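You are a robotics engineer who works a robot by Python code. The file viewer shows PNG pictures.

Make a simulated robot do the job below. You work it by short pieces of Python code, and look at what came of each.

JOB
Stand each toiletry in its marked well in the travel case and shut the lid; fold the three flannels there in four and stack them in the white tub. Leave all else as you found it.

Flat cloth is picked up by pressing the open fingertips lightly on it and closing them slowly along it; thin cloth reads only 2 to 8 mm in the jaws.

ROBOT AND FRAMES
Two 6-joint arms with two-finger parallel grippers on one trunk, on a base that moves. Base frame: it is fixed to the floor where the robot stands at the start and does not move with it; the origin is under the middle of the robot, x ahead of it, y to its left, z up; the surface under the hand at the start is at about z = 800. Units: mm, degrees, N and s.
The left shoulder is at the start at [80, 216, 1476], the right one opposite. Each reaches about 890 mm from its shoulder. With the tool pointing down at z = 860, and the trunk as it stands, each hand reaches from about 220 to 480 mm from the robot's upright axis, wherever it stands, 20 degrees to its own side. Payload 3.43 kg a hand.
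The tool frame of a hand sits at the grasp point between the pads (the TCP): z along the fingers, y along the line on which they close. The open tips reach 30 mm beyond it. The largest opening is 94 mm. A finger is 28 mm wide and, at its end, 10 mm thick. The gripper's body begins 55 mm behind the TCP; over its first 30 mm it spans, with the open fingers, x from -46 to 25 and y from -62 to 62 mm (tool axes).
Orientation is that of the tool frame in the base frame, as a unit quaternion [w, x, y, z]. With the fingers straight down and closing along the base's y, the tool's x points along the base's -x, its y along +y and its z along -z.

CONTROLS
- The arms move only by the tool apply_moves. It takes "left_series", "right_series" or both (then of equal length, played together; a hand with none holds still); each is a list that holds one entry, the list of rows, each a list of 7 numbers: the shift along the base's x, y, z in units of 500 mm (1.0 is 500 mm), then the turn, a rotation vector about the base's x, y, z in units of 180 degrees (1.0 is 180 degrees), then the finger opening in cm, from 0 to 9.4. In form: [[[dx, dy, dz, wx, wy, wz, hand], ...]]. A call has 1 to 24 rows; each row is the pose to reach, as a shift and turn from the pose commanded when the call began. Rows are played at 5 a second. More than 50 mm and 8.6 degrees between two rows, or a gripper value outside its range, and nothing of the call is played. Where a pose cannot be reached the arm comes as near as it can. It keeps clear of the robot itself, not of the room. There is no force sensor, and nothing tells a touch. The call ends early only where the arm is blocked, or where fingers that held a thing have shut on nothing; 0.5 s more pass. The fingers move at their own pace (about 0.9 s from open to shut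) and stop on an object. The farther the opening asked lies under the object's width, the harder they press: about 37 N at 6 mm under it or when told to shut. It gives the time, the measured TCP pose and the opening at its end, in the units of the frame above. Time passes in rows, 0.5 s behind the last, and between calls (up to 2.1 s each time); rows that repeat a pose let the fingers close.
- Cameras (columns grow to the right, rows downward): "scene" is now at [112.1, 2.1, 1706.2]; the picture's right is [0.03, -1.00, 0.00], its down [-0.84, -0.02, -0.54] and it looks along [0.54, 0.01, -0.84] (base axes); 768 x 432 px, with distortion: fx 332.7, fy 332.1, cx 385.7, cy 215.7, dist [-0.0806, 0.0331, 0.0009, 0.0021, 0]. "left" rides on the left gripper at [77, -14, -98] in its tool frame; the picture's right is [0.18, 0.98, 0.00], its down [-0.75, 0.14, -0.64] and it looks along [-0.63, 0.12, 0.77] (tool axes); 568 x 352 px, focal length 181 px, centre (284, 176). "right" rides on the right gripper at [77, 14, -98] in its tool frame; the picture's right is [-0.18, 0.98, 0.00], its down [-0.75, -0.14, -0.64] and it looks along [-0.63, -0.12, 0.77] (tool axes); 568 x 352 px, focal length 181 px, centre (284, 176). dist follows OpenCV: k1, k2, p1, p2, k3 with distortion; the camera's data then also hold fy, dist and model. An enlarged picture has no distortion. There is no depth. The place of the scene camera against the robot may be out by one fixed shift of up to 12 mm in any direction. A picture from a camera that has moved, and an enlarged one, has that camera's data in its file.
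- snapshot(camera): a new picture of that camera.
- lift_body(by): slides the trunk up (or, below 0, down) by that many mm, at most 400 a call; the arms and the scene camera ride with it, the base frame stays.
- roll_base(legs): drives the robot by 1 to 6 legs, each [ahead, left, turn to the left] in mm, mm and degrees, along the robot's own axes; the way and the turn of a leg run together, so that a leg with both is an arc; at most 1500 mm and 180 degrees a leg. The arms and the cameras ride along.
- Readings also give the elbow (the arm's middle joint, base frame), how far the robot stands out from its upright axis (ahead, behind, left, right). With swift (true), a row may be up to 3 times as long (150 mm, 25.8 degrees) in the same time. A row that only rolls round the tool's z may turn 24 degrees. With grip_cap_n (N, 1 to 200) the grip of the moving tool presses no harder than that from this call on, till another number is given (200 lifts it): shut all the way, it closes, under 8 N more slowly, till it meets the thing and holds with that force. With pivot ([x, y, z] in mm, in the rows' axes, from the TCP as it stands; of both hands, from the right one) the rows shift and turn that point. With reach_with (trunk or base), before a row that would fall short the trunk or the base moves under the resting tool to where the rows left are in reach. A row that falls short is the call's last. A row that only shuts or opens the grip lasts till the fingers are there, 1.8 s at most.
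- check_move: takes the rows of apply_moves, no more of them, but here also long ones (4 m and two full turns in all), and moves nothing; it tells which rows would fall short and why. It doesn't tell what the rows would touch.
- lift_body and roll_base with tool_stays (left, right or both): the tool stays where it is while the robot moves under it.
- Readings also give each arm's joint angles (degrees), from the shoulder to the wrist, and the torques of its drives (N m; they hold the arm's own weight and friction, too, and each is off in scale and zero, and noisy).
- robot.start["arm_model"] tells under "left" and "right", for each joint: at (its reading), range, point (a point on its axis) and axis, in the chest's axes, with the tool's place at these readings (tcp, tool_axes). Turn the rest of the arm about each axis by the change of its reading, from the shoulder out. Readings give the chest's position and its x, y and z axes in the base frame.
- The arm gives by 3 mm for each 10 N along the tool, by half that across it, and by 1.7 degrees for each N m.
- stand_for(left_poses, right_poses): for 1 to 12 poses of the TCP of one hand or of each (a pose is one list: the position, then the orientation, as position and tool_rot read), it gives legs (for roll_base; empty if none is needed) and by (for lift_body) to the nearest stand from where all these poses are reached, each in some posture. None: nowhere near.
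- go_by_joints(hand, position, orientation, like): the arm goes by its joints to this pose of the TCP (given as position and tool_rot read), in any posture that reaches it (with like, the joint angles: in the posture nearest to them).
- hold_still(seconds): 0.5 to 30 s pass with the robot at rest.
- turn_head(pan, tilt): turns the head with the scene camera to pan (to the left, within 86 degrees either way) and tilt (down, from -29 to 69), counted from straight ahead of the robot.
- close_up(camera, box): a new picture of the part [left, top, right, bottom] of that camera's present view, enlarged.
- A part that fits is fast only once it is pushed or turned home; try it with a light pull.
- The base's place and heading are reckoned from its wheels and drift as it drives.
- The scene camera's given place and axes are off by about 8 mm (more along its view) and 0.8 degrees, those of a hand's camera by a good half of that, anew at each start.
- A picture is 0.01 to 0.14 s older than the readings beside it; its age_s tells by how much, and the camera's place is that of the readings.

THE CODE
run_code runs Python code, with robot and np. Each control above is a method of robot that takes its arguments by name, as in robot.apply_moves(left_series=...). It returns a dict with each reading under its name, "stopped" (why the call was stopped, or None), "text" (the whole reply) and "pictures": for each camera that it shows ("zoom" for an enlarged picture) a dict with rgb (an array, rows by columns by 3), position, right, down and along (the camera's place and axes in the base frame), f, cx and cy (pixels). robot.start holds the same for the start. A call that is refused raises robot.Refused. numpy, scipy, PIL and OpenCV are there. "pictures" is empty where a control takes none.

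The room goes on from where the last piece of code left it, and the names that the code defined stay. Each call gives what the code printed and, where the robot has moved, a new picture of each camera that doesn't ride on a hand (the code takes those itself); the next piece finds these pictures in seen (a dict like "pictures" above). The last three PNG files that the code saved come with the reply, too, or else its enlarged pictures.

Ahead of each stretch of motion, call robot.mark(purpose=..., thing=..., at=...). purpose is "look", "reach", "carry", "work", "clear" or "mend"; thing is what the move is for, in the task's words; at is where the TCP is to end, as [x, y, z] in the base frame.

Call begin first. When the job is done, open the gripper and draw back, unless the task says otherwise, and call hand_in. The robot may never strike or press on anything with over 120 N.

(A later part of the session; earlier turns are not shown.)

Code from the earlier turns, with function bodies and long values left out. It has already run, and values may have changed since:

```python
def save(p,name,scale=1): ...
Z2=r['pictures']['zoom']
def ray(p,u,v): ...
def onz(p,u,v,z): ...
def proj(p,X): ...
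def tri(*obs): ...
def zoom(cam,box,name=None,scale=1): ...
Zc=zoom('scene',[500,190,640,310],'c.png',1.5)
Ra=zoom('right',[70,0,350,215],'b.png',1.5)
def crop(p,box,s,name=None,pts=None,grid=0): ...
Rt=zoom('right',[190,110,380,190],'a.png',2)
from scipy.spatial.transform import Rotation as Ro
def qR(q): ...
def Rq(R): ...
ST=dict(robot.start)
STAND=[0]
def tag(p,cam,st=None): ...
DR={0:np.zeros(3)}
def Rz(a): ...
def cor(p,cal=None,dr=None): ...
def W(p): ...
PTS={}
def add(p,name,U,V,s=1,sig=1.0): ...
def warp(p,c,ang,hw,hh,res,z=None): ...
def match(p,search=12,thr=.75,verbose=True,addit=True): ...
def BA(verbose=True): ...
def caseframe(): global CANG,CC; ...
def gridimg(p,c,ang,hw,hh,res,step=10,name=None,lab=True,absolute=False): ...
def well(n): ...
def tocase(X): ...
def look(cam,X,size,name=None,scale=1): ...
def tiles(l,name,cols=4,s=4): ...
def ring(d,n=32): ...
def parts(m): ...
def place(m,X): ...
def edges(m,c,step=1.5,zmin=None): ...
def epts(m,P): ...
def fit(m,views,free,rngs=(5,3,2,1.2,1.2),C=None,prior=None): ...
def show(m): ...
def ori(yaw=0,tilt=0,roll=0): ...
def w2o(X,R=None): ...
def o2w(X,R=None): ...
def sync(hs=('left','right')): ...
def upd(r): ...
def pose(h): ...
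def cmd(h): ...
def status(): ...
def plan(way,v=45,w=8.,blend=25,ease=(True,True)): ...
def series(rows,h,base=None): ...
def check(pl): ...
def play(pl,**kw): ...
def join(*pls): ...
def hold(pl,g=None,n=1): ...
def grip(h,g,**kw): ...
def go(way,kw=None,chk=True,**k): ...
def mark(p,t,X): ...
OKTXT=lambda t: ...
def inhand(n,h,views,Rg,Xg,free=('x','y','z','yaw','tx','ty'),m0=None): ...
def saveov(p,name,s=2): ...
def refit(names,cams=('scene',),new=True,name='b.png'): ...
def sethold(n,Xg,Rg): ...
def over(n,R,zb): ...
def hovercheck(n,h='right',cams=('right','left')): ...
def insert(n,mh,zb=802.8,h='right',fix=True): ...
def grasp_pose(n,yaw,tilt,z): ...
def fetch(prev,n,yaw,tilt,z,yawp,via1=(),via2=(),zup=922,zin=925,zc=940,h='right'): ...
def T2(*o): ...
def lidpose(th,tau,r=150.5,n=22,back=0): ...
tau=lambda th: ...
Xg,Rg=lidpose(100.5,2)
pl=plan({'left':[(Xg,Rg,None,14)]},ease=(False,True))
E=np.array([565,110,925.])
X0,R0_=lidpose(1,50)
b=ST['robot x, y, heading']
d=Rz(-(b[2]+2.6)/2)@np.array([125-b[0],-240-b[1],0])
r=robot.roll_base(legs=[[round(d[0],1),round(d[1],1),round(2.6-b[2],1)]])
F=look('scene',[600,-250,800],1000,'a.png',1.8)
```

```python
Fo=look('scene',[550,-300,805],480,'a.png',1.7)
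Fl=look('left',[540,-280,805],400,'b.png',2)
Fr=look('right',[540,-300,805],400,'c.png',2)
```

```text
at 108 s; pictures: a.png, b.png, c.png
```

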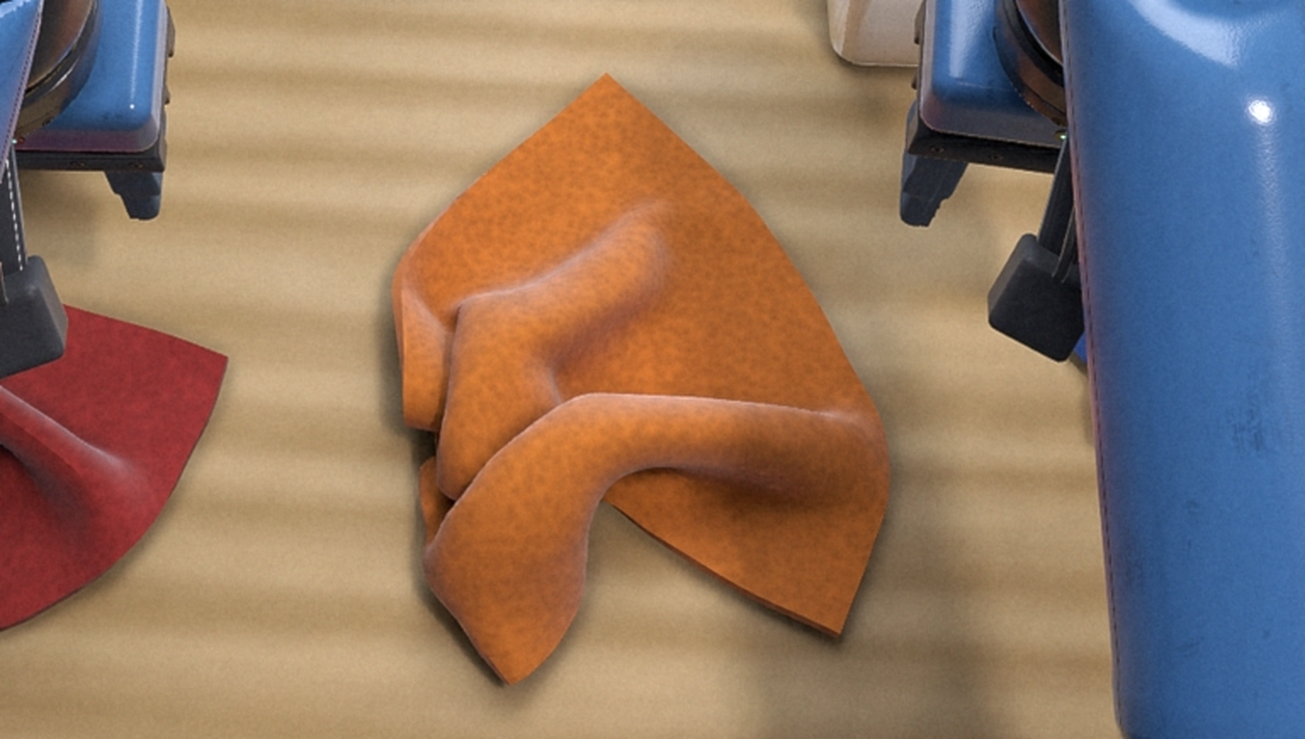

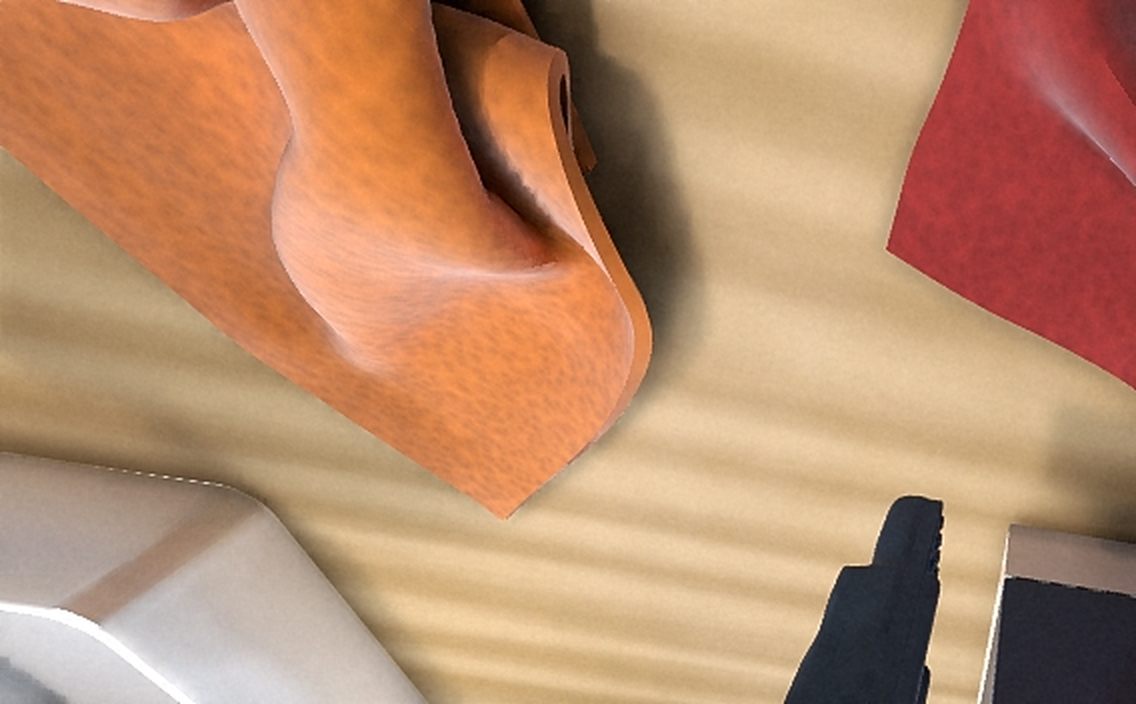

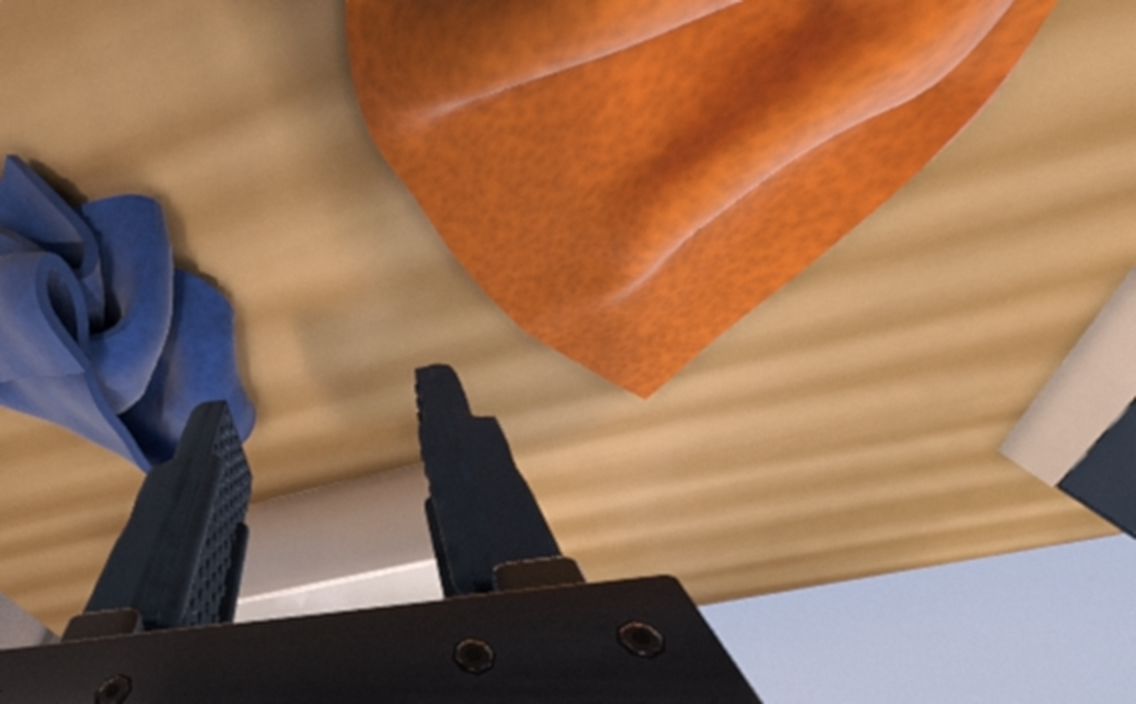

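```python
add(Fo,'orA',607,73,1.7);add(Fl,'orA',507,518,2);add(Fr,'orA',645,399,2);add(Rt,'orA',369,673,2)
add(Fo,'orB',839,634,1.7);add(Ra,'orB',190,196,1.5,1.5)
add(Fo,'redc',228,357,1.7);add(Fl,'redc',887,249,2)
add(Fl,'t_cfr',1011,524,2,2);add(Fr,'bluec',8,155,2,2)
add(F,'blueR',1308,579,1.8);add(Zc,'blueR',820,457,1.5)
add(F,'t_cfl',152,329,1.8,1.5)
BA()
for n in('orA','orB','redc','blueR','bluec'):print(n,PTS[n].round(1))
e=[onz(W(Fo),u/1.7,v/1.7,803) for u,v in[(607,73),(680,140),(745,200),(810,300),(875,410),(889,470),(880,530),(839,634)]]
print('edge length',np.linalg.norm(np.diff(e,axis=0),axis=1).sum())
gridimg(W(F),[640,-250,802],0,480,290,.7,50,'a.png',absolute=True)
for nm,o in dict(tubBL=[(F,852,47,1.8),(Z2,424,63,1)],tubBR=[(F,1086,50,1.8),(Z2,550,62,1)],tubFL=[(F,866,252,1.8),(Z2,449,169,1),(Fl,85,620,2)]).items(): print(nm,T2(*o))
```

```text
rms 0.4 []
{'scene': [0.41, 3.91, 4.12, -0.53, 0.66, 0.18], 'left': [-0.2, -4.71, -1.08, 0.35, 0.02, -0.19], 'right': [0.28, -1.17, 2.16, 0.39, 0.06, -0.31]} {'zc': 828.4, 'zt': 799.3, 'tw': 13.6, 'tz': 29.7, 'ty': 0.2} {0: [0.0, 0.0, 0.0], 1: [0.44, -0.48, -0.0], 2: [0.4, -2.35, 0.2]}
orA [ 675.  -279.5  803.4]
orB [ 457.3 -367.9  802.8]
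redc [ 543.6 -141.   805.5]
blueR [ 482.2 -673.4  809.6]
bluec [ 508.5 -505.1  805.2]
edge length 259.07541468411154
tubBL (array([ 880.0050261 , -365.35731973,  870.22755976]), [0.5, 0.5])
tubBR (array([ 883.8517178 , -554.91853636,  875.50726516]), [1.0, 1.0])
tubFL (array([ 686.73675175, -369.89393645,  868.66565551]), [1.9, 0.9, 1.2])
at 108 s; pictures: a.png
```

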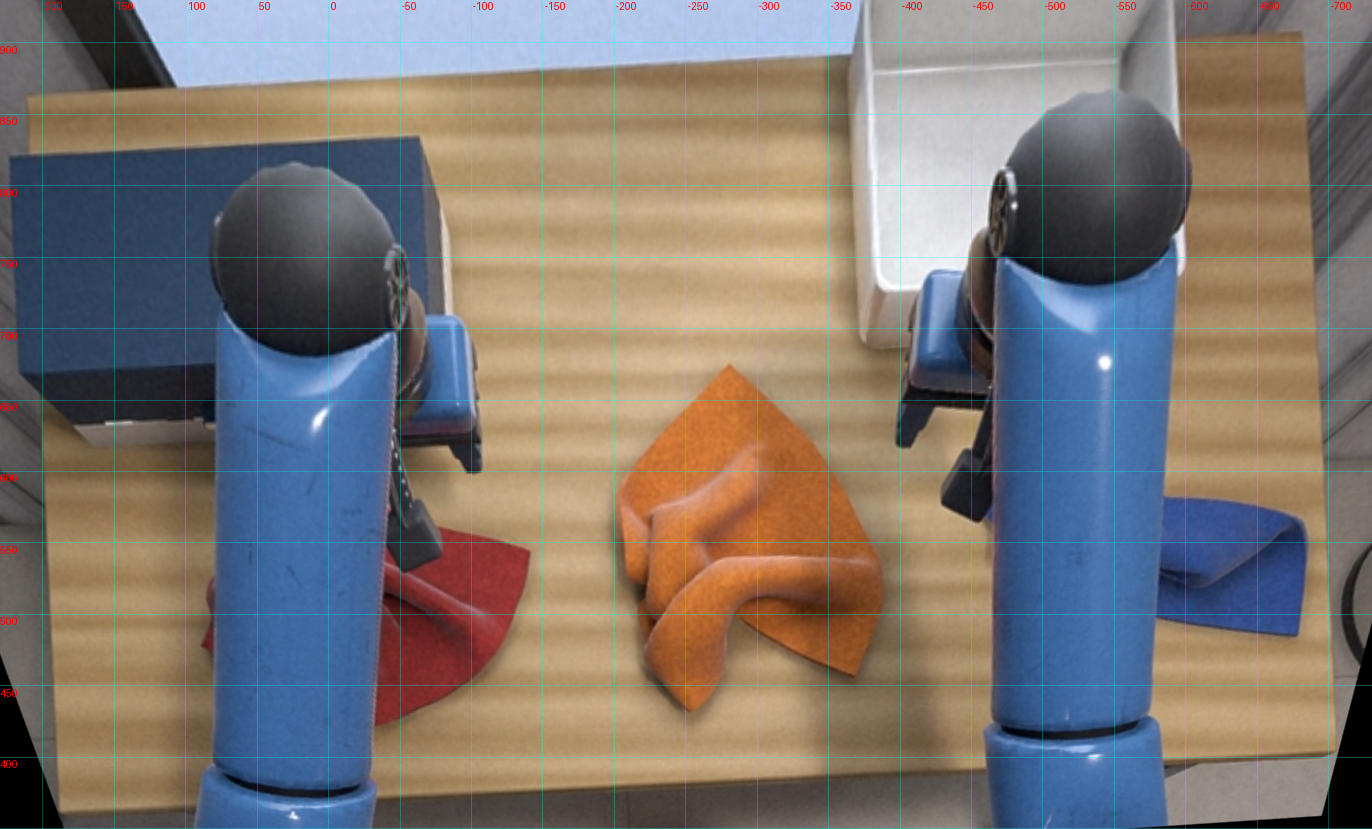

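```python
HEAD=2.6
def orw(yaw,tilt=0,dirn=HEAD):
    return Ro.from_rotvec(np.radians(tilt)*np.array([np.sin(np.radians(dirn)),-np.cos(np.radians(dirn)),0]))*ori(yaw)
def U(a): return np.array([np.cos(np.radians(a)),np.sin(np.radians(a)),0])
def tcp(tip,R): return np.array(tip,float)-R.apply([0,0,30])
def tip(h): X,R=pose(h);return X+R.apply([0,0,30])
def pinch(hs,w0,cap=25):
    ws=[w for w in np.arange(max(w0.values())-6,11,-6.)]+[0,0]
    pl={h:[cmd(h)+(float(min(w,w0[h])),) for w in ws] for h in hs}
    return play(pl,grip_cap_n=cap)
A=PTS['orA'].copy();B=PTS['orB'].copy()
gA=A+15*U(225)+(7+20)*U(135);gB=B+15*U(-22)+(7+20)*U(67);gA[2]=gB[2]=801.
RA,RB=ori(45),ori(-23);print(gA,gB)
pl=plan({'left':[(tcp(gA+[-20,60,85],RA),ori(30),40),(tcp(gA+[0,0,35],RA),RA),(tcp(gA+[0,0,6],RA),None,None,20),(tcp(gA,RA),None,None,6)],
         'right':[(tcp(gB+[30,-20,85],RB),ori(-12),40),(tcp(gB+[0,0,35],RB),RB),(tcp(gB+[0,0,6],RB),),(tcp(gB,RB),)]} if 0 else
        {'left':[(tcp(gA+[-20,60,85],RA),ori(30),40),(tcp(gA+[0,0,35],RA),RA),(tcp(gA+[0,0,6],RA),None,None,20),(tcp(gA,RA),None,None,6)],
         'right':[(tcp(gB+[30,-20,85],RB),ori(-12),40),(tcp(gB+[0,0,35],RB),RB),(tcp(gB+[0,0,6],RB),None),(tcp(gB,RB),None)]},blend=12)
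t=check(pl);print(len(pl['left']),t)
if OKTXT(t):
    mark('reach','orange flannel',tcp(gB,RB));play(pl);status()
    pinch(['left','right'],dict(left=40,right=40));status()
    look('left',tip('left'),160,'a.png',2);look('right',tip('right'),160,'b.png',2)
```

```text
[ 645.31064416 -270.98341874  801.        ] [ 481.7720657  -348.63111673  801.        ]
10 every row is in reach
left [ 646.  -270.9  833.5] err [0.7 0.1 2.5] [ 0.1 -0.1  0.2] w 39.7 j [-31.6, 27.5, 0.0, 60.3, -0.2, -87.9, 74.0]
right [ 482.  -347.1  833.8] err [0.2 1.5 2.8] [0.1 0.1 0.2] w 40.2 j [-18.9, -10.8, 0.0, 109.2, 0.2, -98.4, 44.4]
t 111.1 chest [123.3, -240.1, 1391.8]
left [ 645.8 -270.9  833.6] err [0.5 0.1 2.6] [ 0.  -0.4  0.2] w 4.5 j [-31.6, 27.1, 0.0, 61.0, -0.2, -87.7, 74.0]
right [ 481.8 -347.7  833.8] err [-0.   0.9  2.8] [-0.  -0.2  0. ] w 4.5 j [-18.9, -10.9, 0.0, 109.3, 0.0, -98.2, 44.7]
t 120.2 chest [123.4, -240.3, 1391.8]
at 120 s; pictures: scene, a.png, b.png
```

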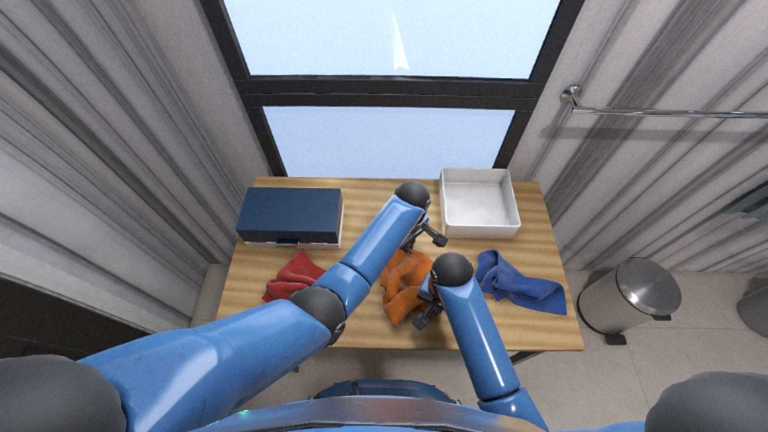

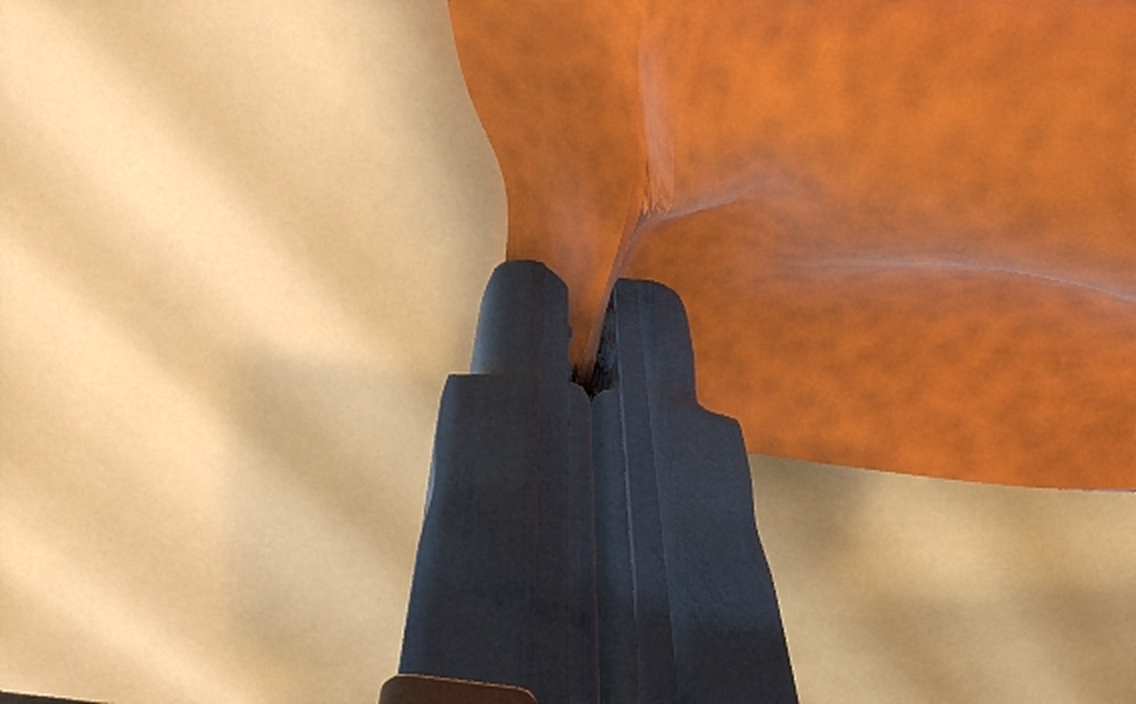

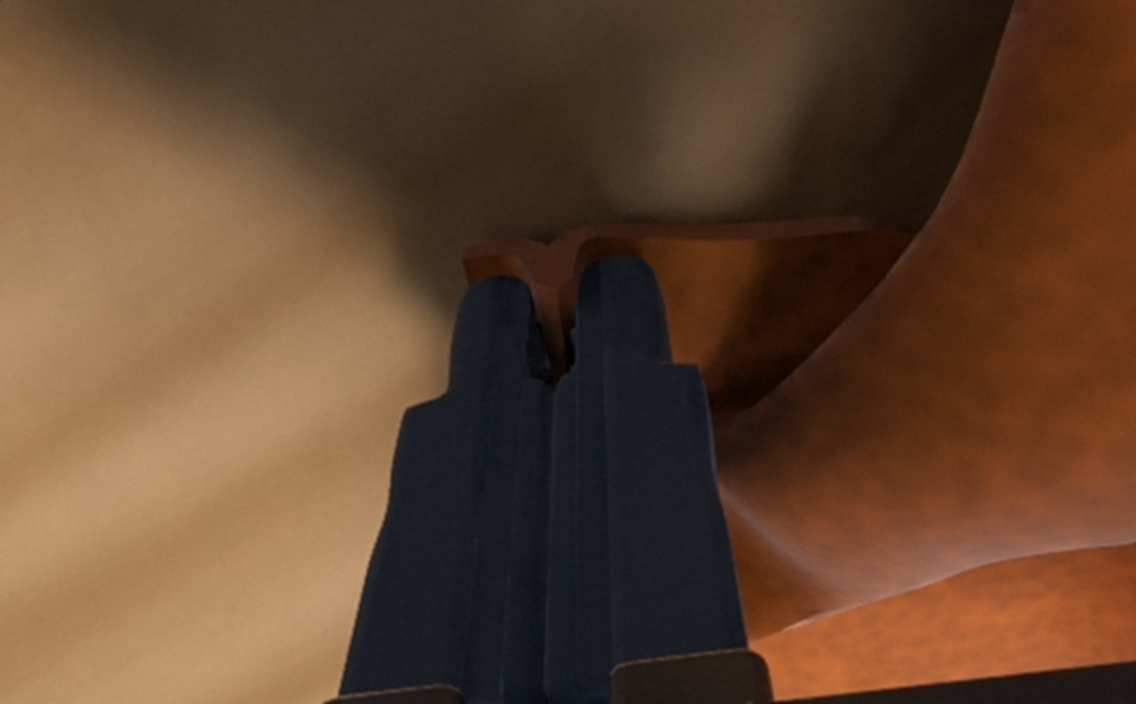

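```python
Fb=look('scene',[570,-570,810],400);Fred=look('scene',[520,-20,810],400);Ftub=look('scene',[786,-464,840],420)
EX,EY=U(HEAD),U(HEAD+90)
def pair(c,sep,ang,yl,yr,tilt=0,g=None,v=None):
    """both fingertips about the centre c; ang is the heading square to the held edge"""
    c=np.array(c,float);e=U(ang+90)*sep/2;Rl,Rr=orw(yl,tilt),orw(yr,tilt)
    x=() if v is None else (v,)
    return (tcp(c+e,Rl),Rl,g)+x,(tcp(c-e,Rr),Rr,g)+x
def both(l): return {'left':[a for a,b in l],'right':[b for a,b in l]}
c0=(gA+gB)/2;d=gA-gB;a0=np.degrees(np.arctan2(d[1],d[0]))-90;s0=np.linalg.norm(d);print(c0,a0,s0)
Y=HEAD+90
way=[pair(c0+[0,0,45],s0+4,a0,45,-20,0,v=30)]
for f in(.33,.66,1): way.append(pair([c0[0]+(625-c0[0])*f,c0[1]+(-298-c0[1])*f,846+(1052-846)*f**.9],s0+(222-s0)*f,a0+(HEAD-a0)*f,45+(Y-45)*f,-20+(Y+20)*f,22*f))
pl=plan(both(way));t=check(pl);print(len(pl['left']),t)
if OKTXT(t):
    mark('work','orange flannel',way[-1][1][0]);play(pl);status()
    look('scene',[625,-298,930],520,'a.png',1.5)
    save(robot.snapshot(camera='left')['pictures']['left'],'b.png',1.6);save(robot.snapshot(camera='right')['pictures']['right'],'c.png',1.6)
```

```text
[ 563.54135493 -309.80726774  801.        ] -64.60175206769252 181.0359954456361
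18 left hand would fall short: row 16, 17, 18 (row 16: joint 5 at its end (1 is at the shoulder); short by 16.0 mm and 3.0 degrees; the last pose is in reach with the trunk moved by 50.0 mm; with reach_with the robot looks for a place from which the rows are in reach)
right hand would fall short: row 11, 12, 13, 14, 15, 16, 17, 18 (row 11: joint 5 at its end (1 is at the shoulder); short by 18.0 mm and 7.0 degrees; the last pose is in reach with the trunk moved by 50.0 mm; with reach_with the robot looks for a place from which the rows are in reach)
at 120 s; pictures: scene, 273_zoom.png, 275_zoom.png, 277_zoom.png
```

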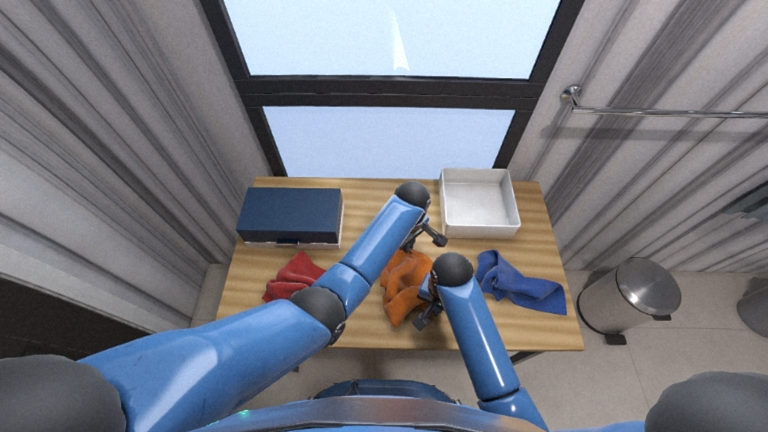

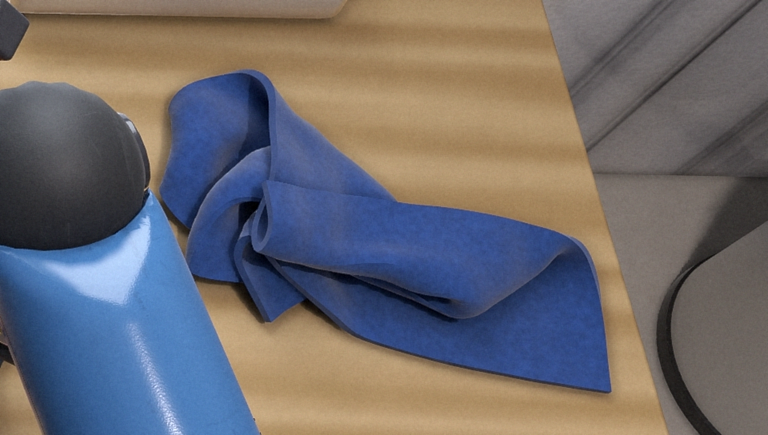

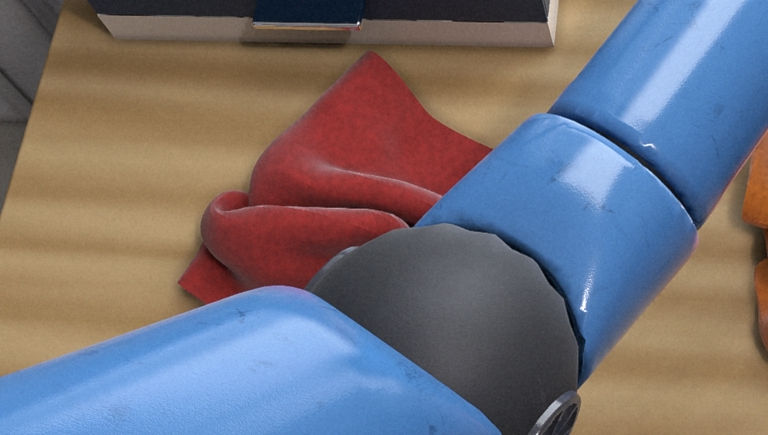

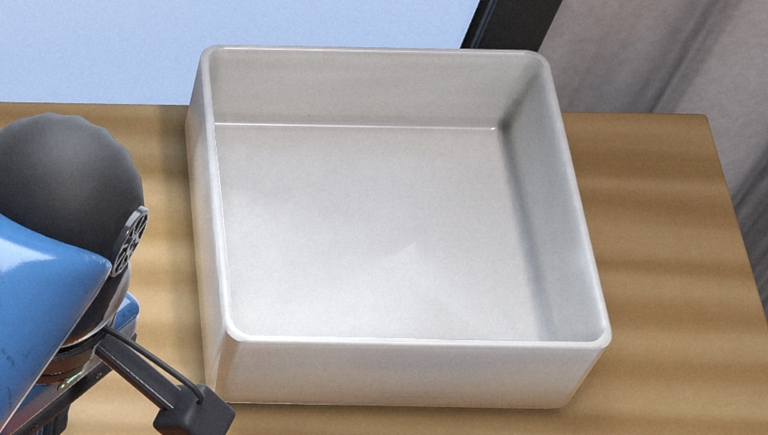

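```python
for T in(30,34,38):
    way=[pair(c0+[0,0,45],s0+4,a0,45,-20,3,v=30)]
    for f in(.33,.66,1): way.append(pair([c0[0]+(635-c0[0])*f,c0[1]+(-298-c0[1])*f,846+(1050-846)*f],s0+(222-s0)*f,a0+(HEAD-a0)*f,45+(Y-45)*f,-20+(Y+20)*f,T*f))
    pl=plan(both(way));t=check(pl);print(T,len(pl['left']),t[:300])
    if OKTXT(t): break
def views(X,size=520):
    p=look('scene',X,size,'a.png',1.5)
    l=tag(robot.snapshot(camera='left')['pictures']['left'],'left');r=tag(robot.snapshot(camera='right')['pictures']['right'],'right')
    save(l,'b.png',1.6);save(r,'c.png',1.6);return p,l,r
if OKTXT(t):
    mark('work','orange flannel',way[-1][1][0]);play(pl);status()
    P3=views([635,-298,930])
```

```text
30 18 every row is in reach
left [ 614.6 -186.5 1076.1] err [-0.4  1.3  0.1] [0.  0.2 0. ] w 4.2 j [-30.5, 12.8, 0.0, 124.3, -15.6, -110.1, 111.5]
right [ 625.6 -408.1 1075.9] err [ 0.5  1.4 -0.1] [-0.2 -0.2  0.1] w 4.5 j [-4.9, 6.2, 0.0, 133.4, -2.8, -109.5, -86.8]
t 124.3 chest [124.5, -240.3, 1391.7]
at 126 s; pictures: scene, a.png, b.png, c.png
```

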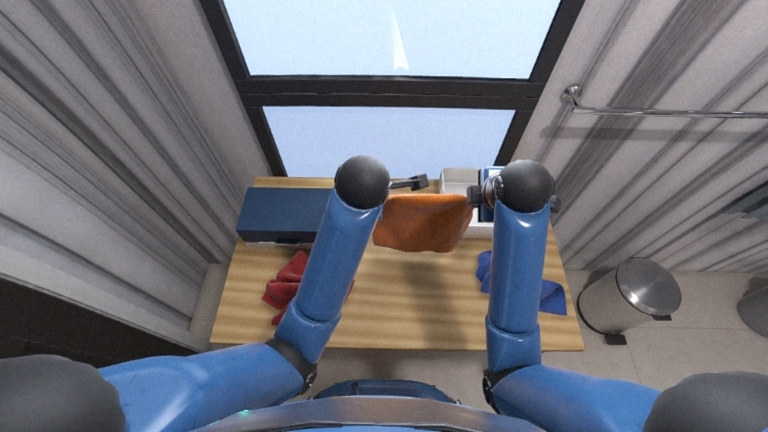

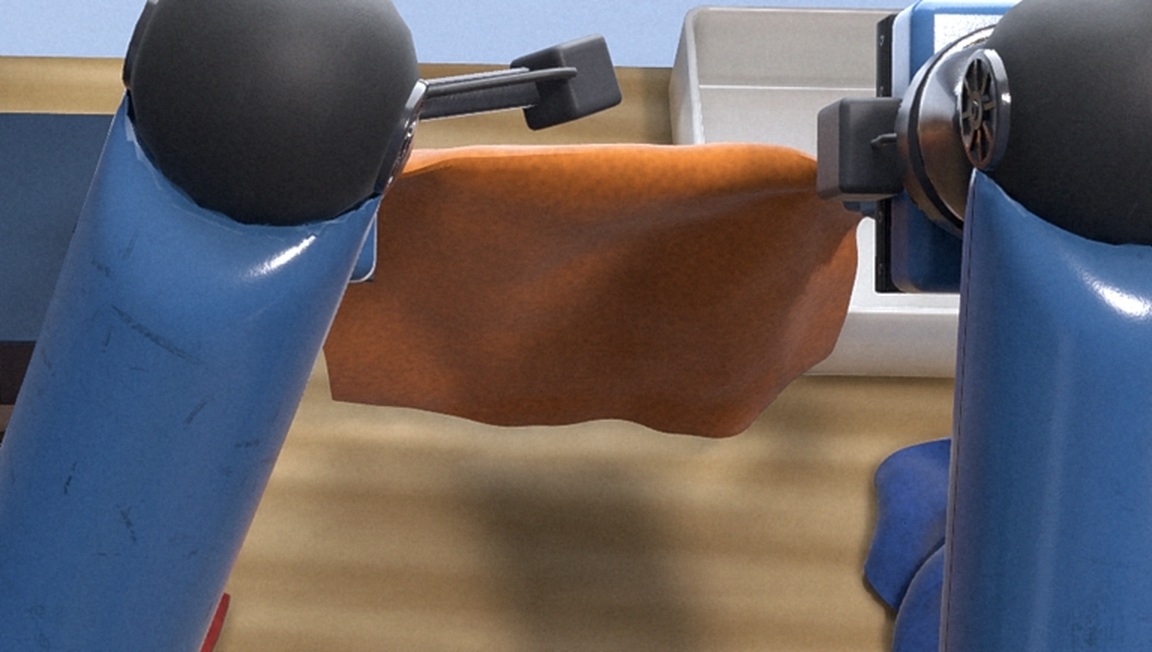

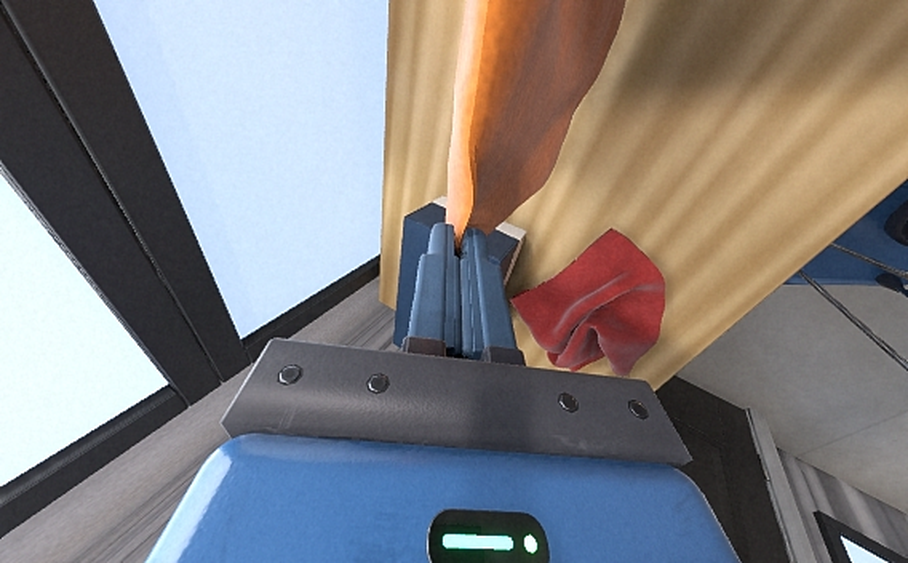

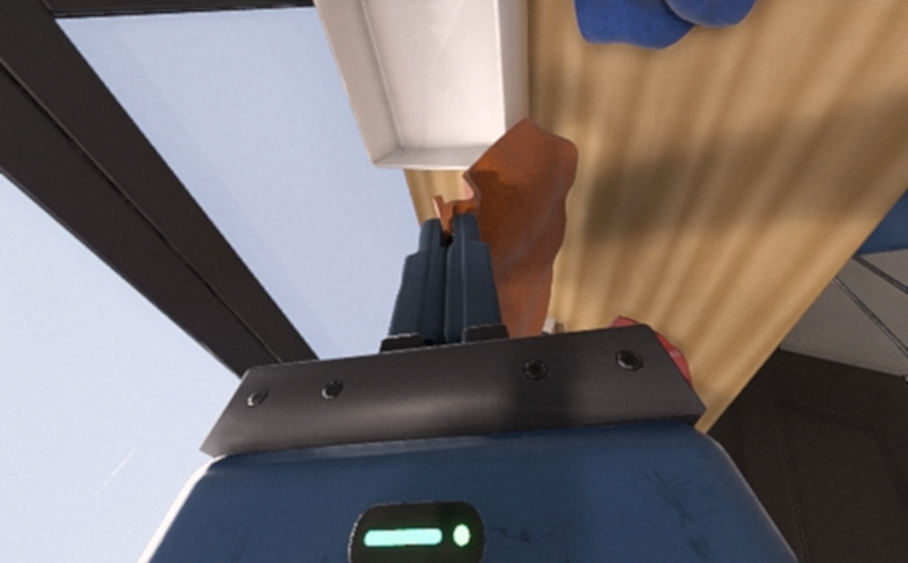

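```python
print(T2((P3[0],829,358,1.5),(P3[2],527,118,1.6)))
def line(x,y0=-298,x0=635): return [x,y0+(x-x0)*np.tan(np.radians(HEAD))]
way=[pair(line(x)+[z],224,HEAD,Y,Y,T,v=v) for x,z,T,v in[(628,1018,27,30),(595,987,24,30),(548,952,19,30),(505,920,13,30),(474,897,8,25)]]
pl=plan(both(way));t=check(pl);print(len(pl['left']),t)
if OKTXT(t):
    play(pl);status();P3=views([540,-298,830],480)
```

```text
(array([ 659.56686948, -424.09362945,  880.91148141]), [4.1, 4.1])
9 every row is in reach
left [ 464.5 -192.7  926.6] err [-0.2  0.9 -0.1] [-0.1 -0.4  0.1] w 4.2 j [-38.1, -7.1, 0.0, 122.4, -5.3, -108.5, 126.0]
right [ 475.  -416.4  926.8] err [0.1 0.9 0.1] [ 0.1 -0.2  0. ] w 4.5 j [-6.1, -17.2, 0.0, 131.2, -0.8, -105.8, -84.1]
t 129.4 chest [124.7, -240.2, 1391.7]
at 129 s; pictures: scene, a.png, b.png, c.png
```

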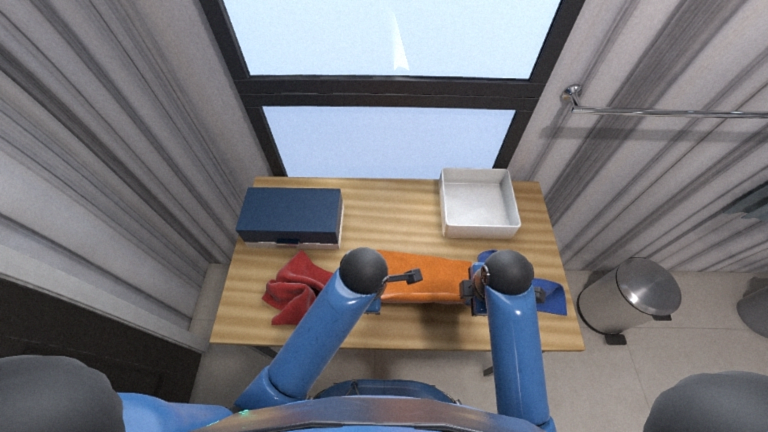

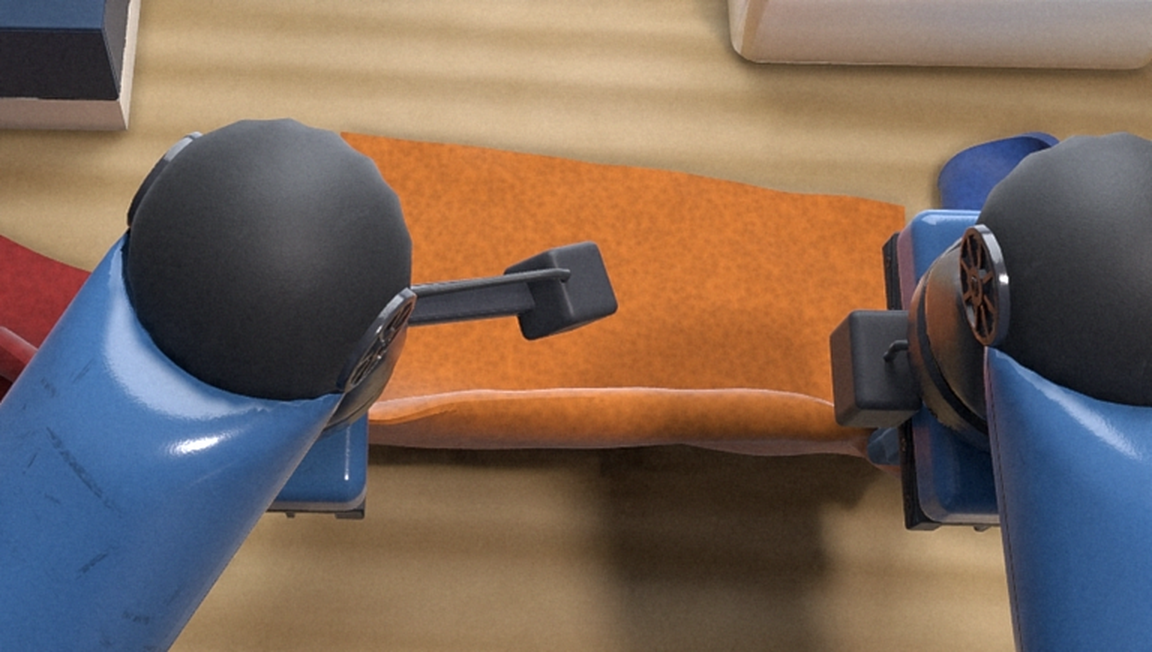

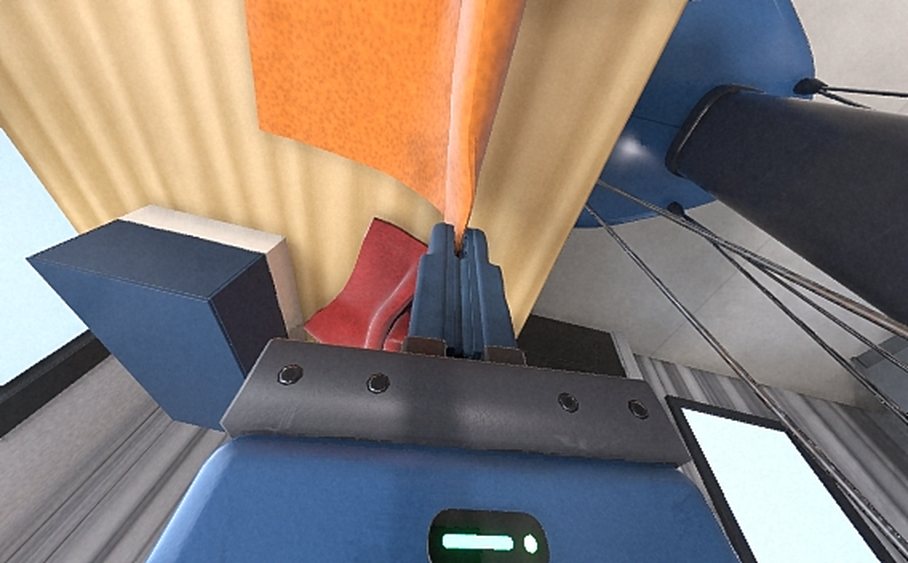

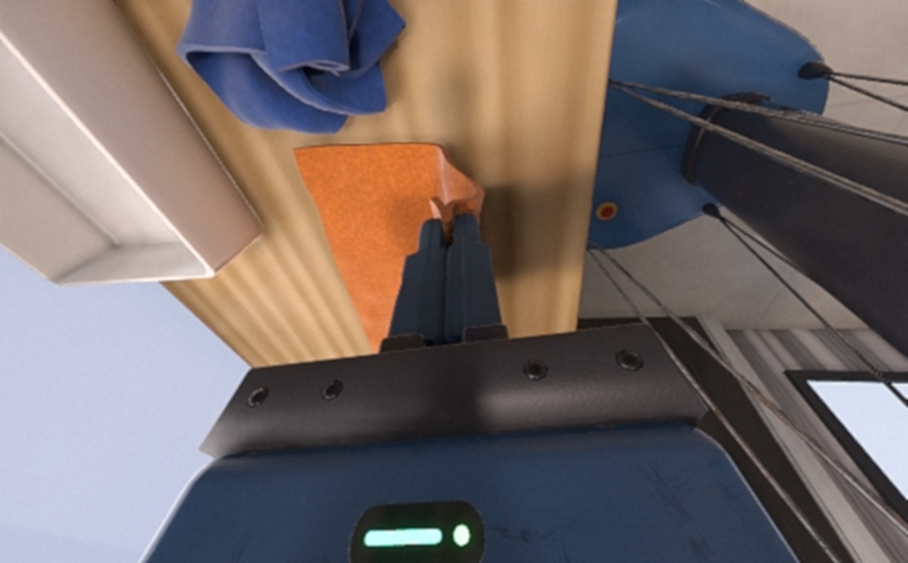

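```python
ZC=803.6
CR=onz(W(P3[0]),904/1.5,206/1.5,ZC);CR2=onz(W(P3[2]),295/1.6,149/1.6,ZC);CL=onz(W(P3[1]),259/1.6,128/1.6,ZC)
print(CR,CR2,CL,np.linalg.norm(CL-CR),onz(W(P3[0]),341/1.5,132/1.5,ZC))
print('left side',[onz(W(P3[1]),u/1.6,v/1.6,ZC).round() for u,v in[(310,146),(360,163),(400,180)]])
print('right side',[onz(W(P3[2]),u/1.6,v/1.6,ZC).round() for u,v in[(350,145),(400,143),(440,146)]])
print(tip('left'),tip('right'))
gridimg(W(P3[0]),[540,-300,ZC],0,200,140,.35,20,'a.png',absolute=True)
```

```text
[ 616.2039387  -447.09529778  803.6       ] [ 614.27635562 -445.50382028  803.6       ] [ 635.89396147 -188.90523791  803.6       ] 258.9397690764682 [ 635.65300838 -189.59256072  803.6       ]
left side [array([ 597., -187.,  804.]), array([ 557., -185.,  804.]), array([ 525., -181.,  804.])]
right side [array([ 568., -444.,  804.]), array([ 530., -442.,  804.]), array([ 501., -437.,  804.])]
[ 468.87768284 -192.52929593  896.91790389] [ 479.26431202 -416.21497568  897.10642104]
at 129 s; pictures: a.png
```

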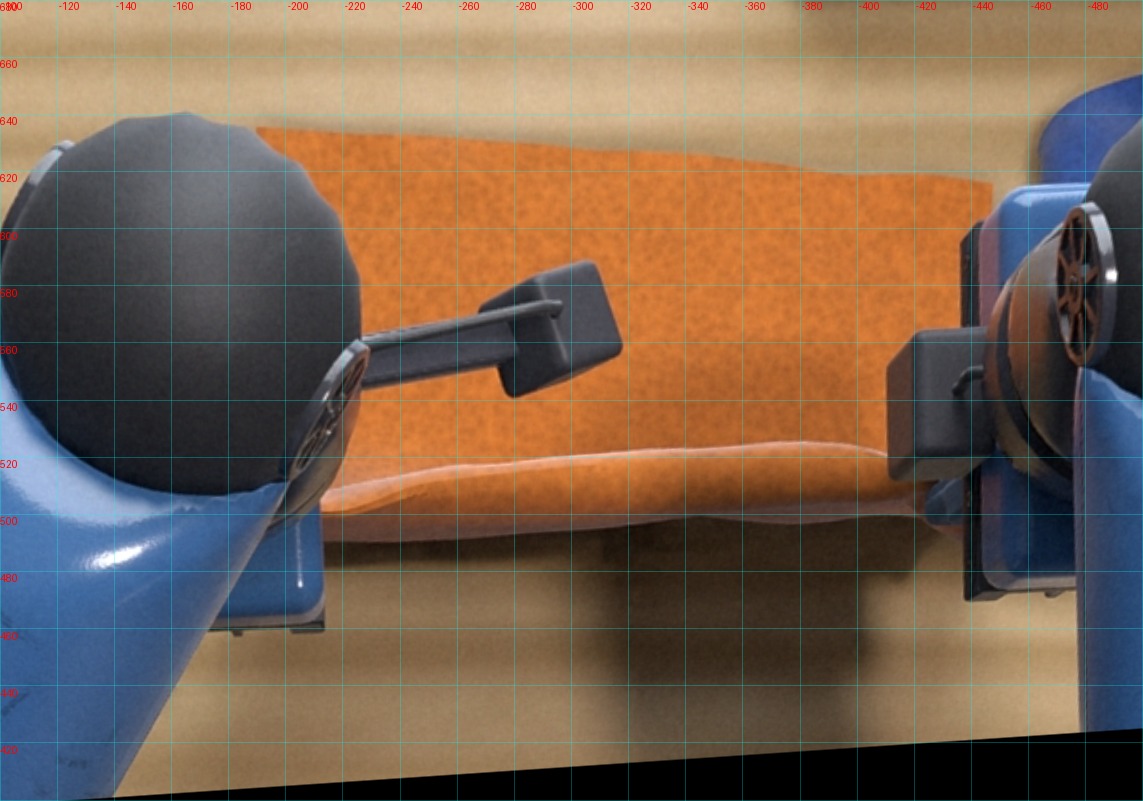

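```python
def fold1(CL,CR,back=44,sep=227,zend=807.6,half=130):
    d=CL-CR;ang=np.degrees(np.arctan2(d[1],d[0]))-90;n=U(ang);f0=(CL+CR)/2-half*n;send=half-back
    P=lambda s,z:np.r_[(f0+s*n)[:2],z];a1=(2*ang+HEAD)/3
    way=[pair(P(15,886),sep-2,a1,a1+90,a1+90,4,v=25),pair(P(52,864),sep,ang,ang+90,ang+90,0,v=25),pair(P(send-9,832),sep,ang,ang+90,ang+90,0,v=20),pair(P(send,814),sep,ang,ang+90,ang+90,0,v=14),pair(P(send,zend),sep,ang,ang+90,ang+90,0,v=6)]
    return plan(both(way),blend=10),ang
CR=(CR+CR2)/2
pl,ang=fold1(CL,CR);t=check(pl);print(len(pl['left']),t,ang)
if OKTXT(t):
    mark('work','orange flannel',pl['right'][-1][0]);play(pl);status();P3=views([560,-310,810],480)
    look('left',tip('left'),220,'b.png',1.6);look('right',tip('right'),220,'c.png',1.6)
```

```text
10 every row is in reach -4.587693797127358
left [ 591.4 -200.4  838.2] err [0.6 0.5 0.6] [-0.3  0.2  0.2] w 4.2 j [-26.7, 12.5, 0.0, 83.6, 0.3, -96.2, 109.5]
right [ 574.1 -425.9  839.7] err [1.5 1.3 2.1] [ 0.1 -0.2  0. ] w 4.6 j [-1.7, 0.4, 0.0, 99.0, 0.0, -99.2, -81.0]
t 131.9 chest [124.9, -240.0, 1391.7]
at 132 s; pictures: scene, a.png, b.png, c.png
```

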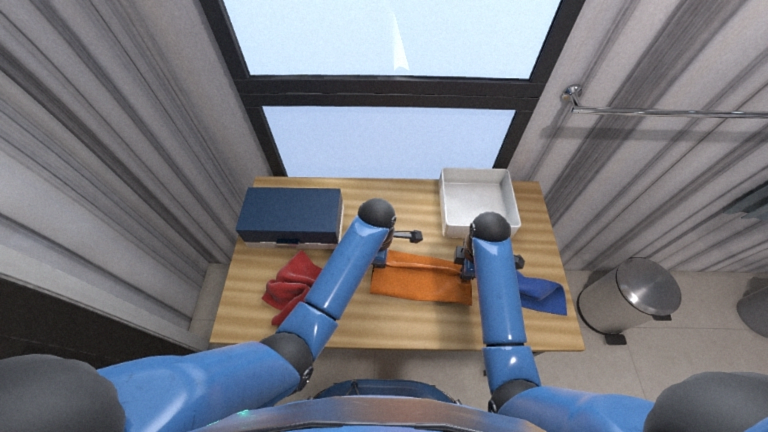

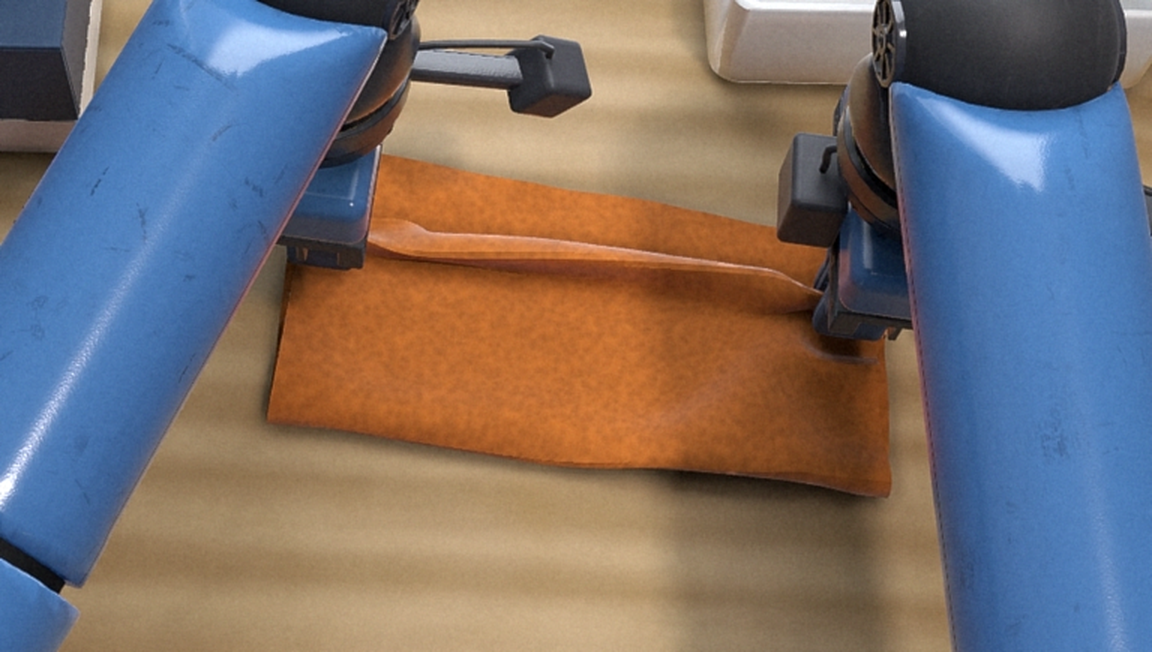

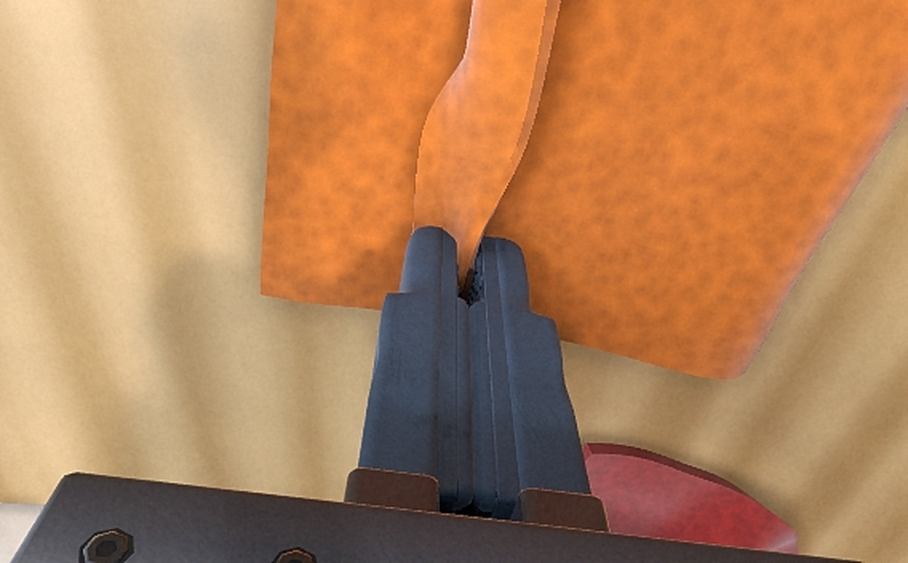

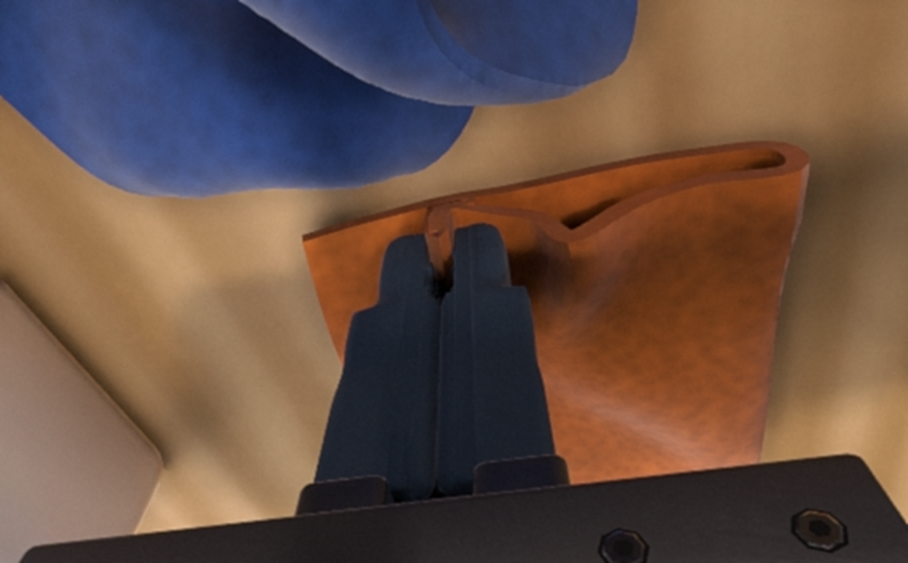

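```python
look('right',tip('right'),90,'a.png',1.8);look('left',tip('left')+[0,-30,0],130,'b.png',1.8)
P=look('scene',[585,-310,810],260,'c.png',1.7)
```

```text
at 132 s; pictures: a.png, b.png, c.png
```

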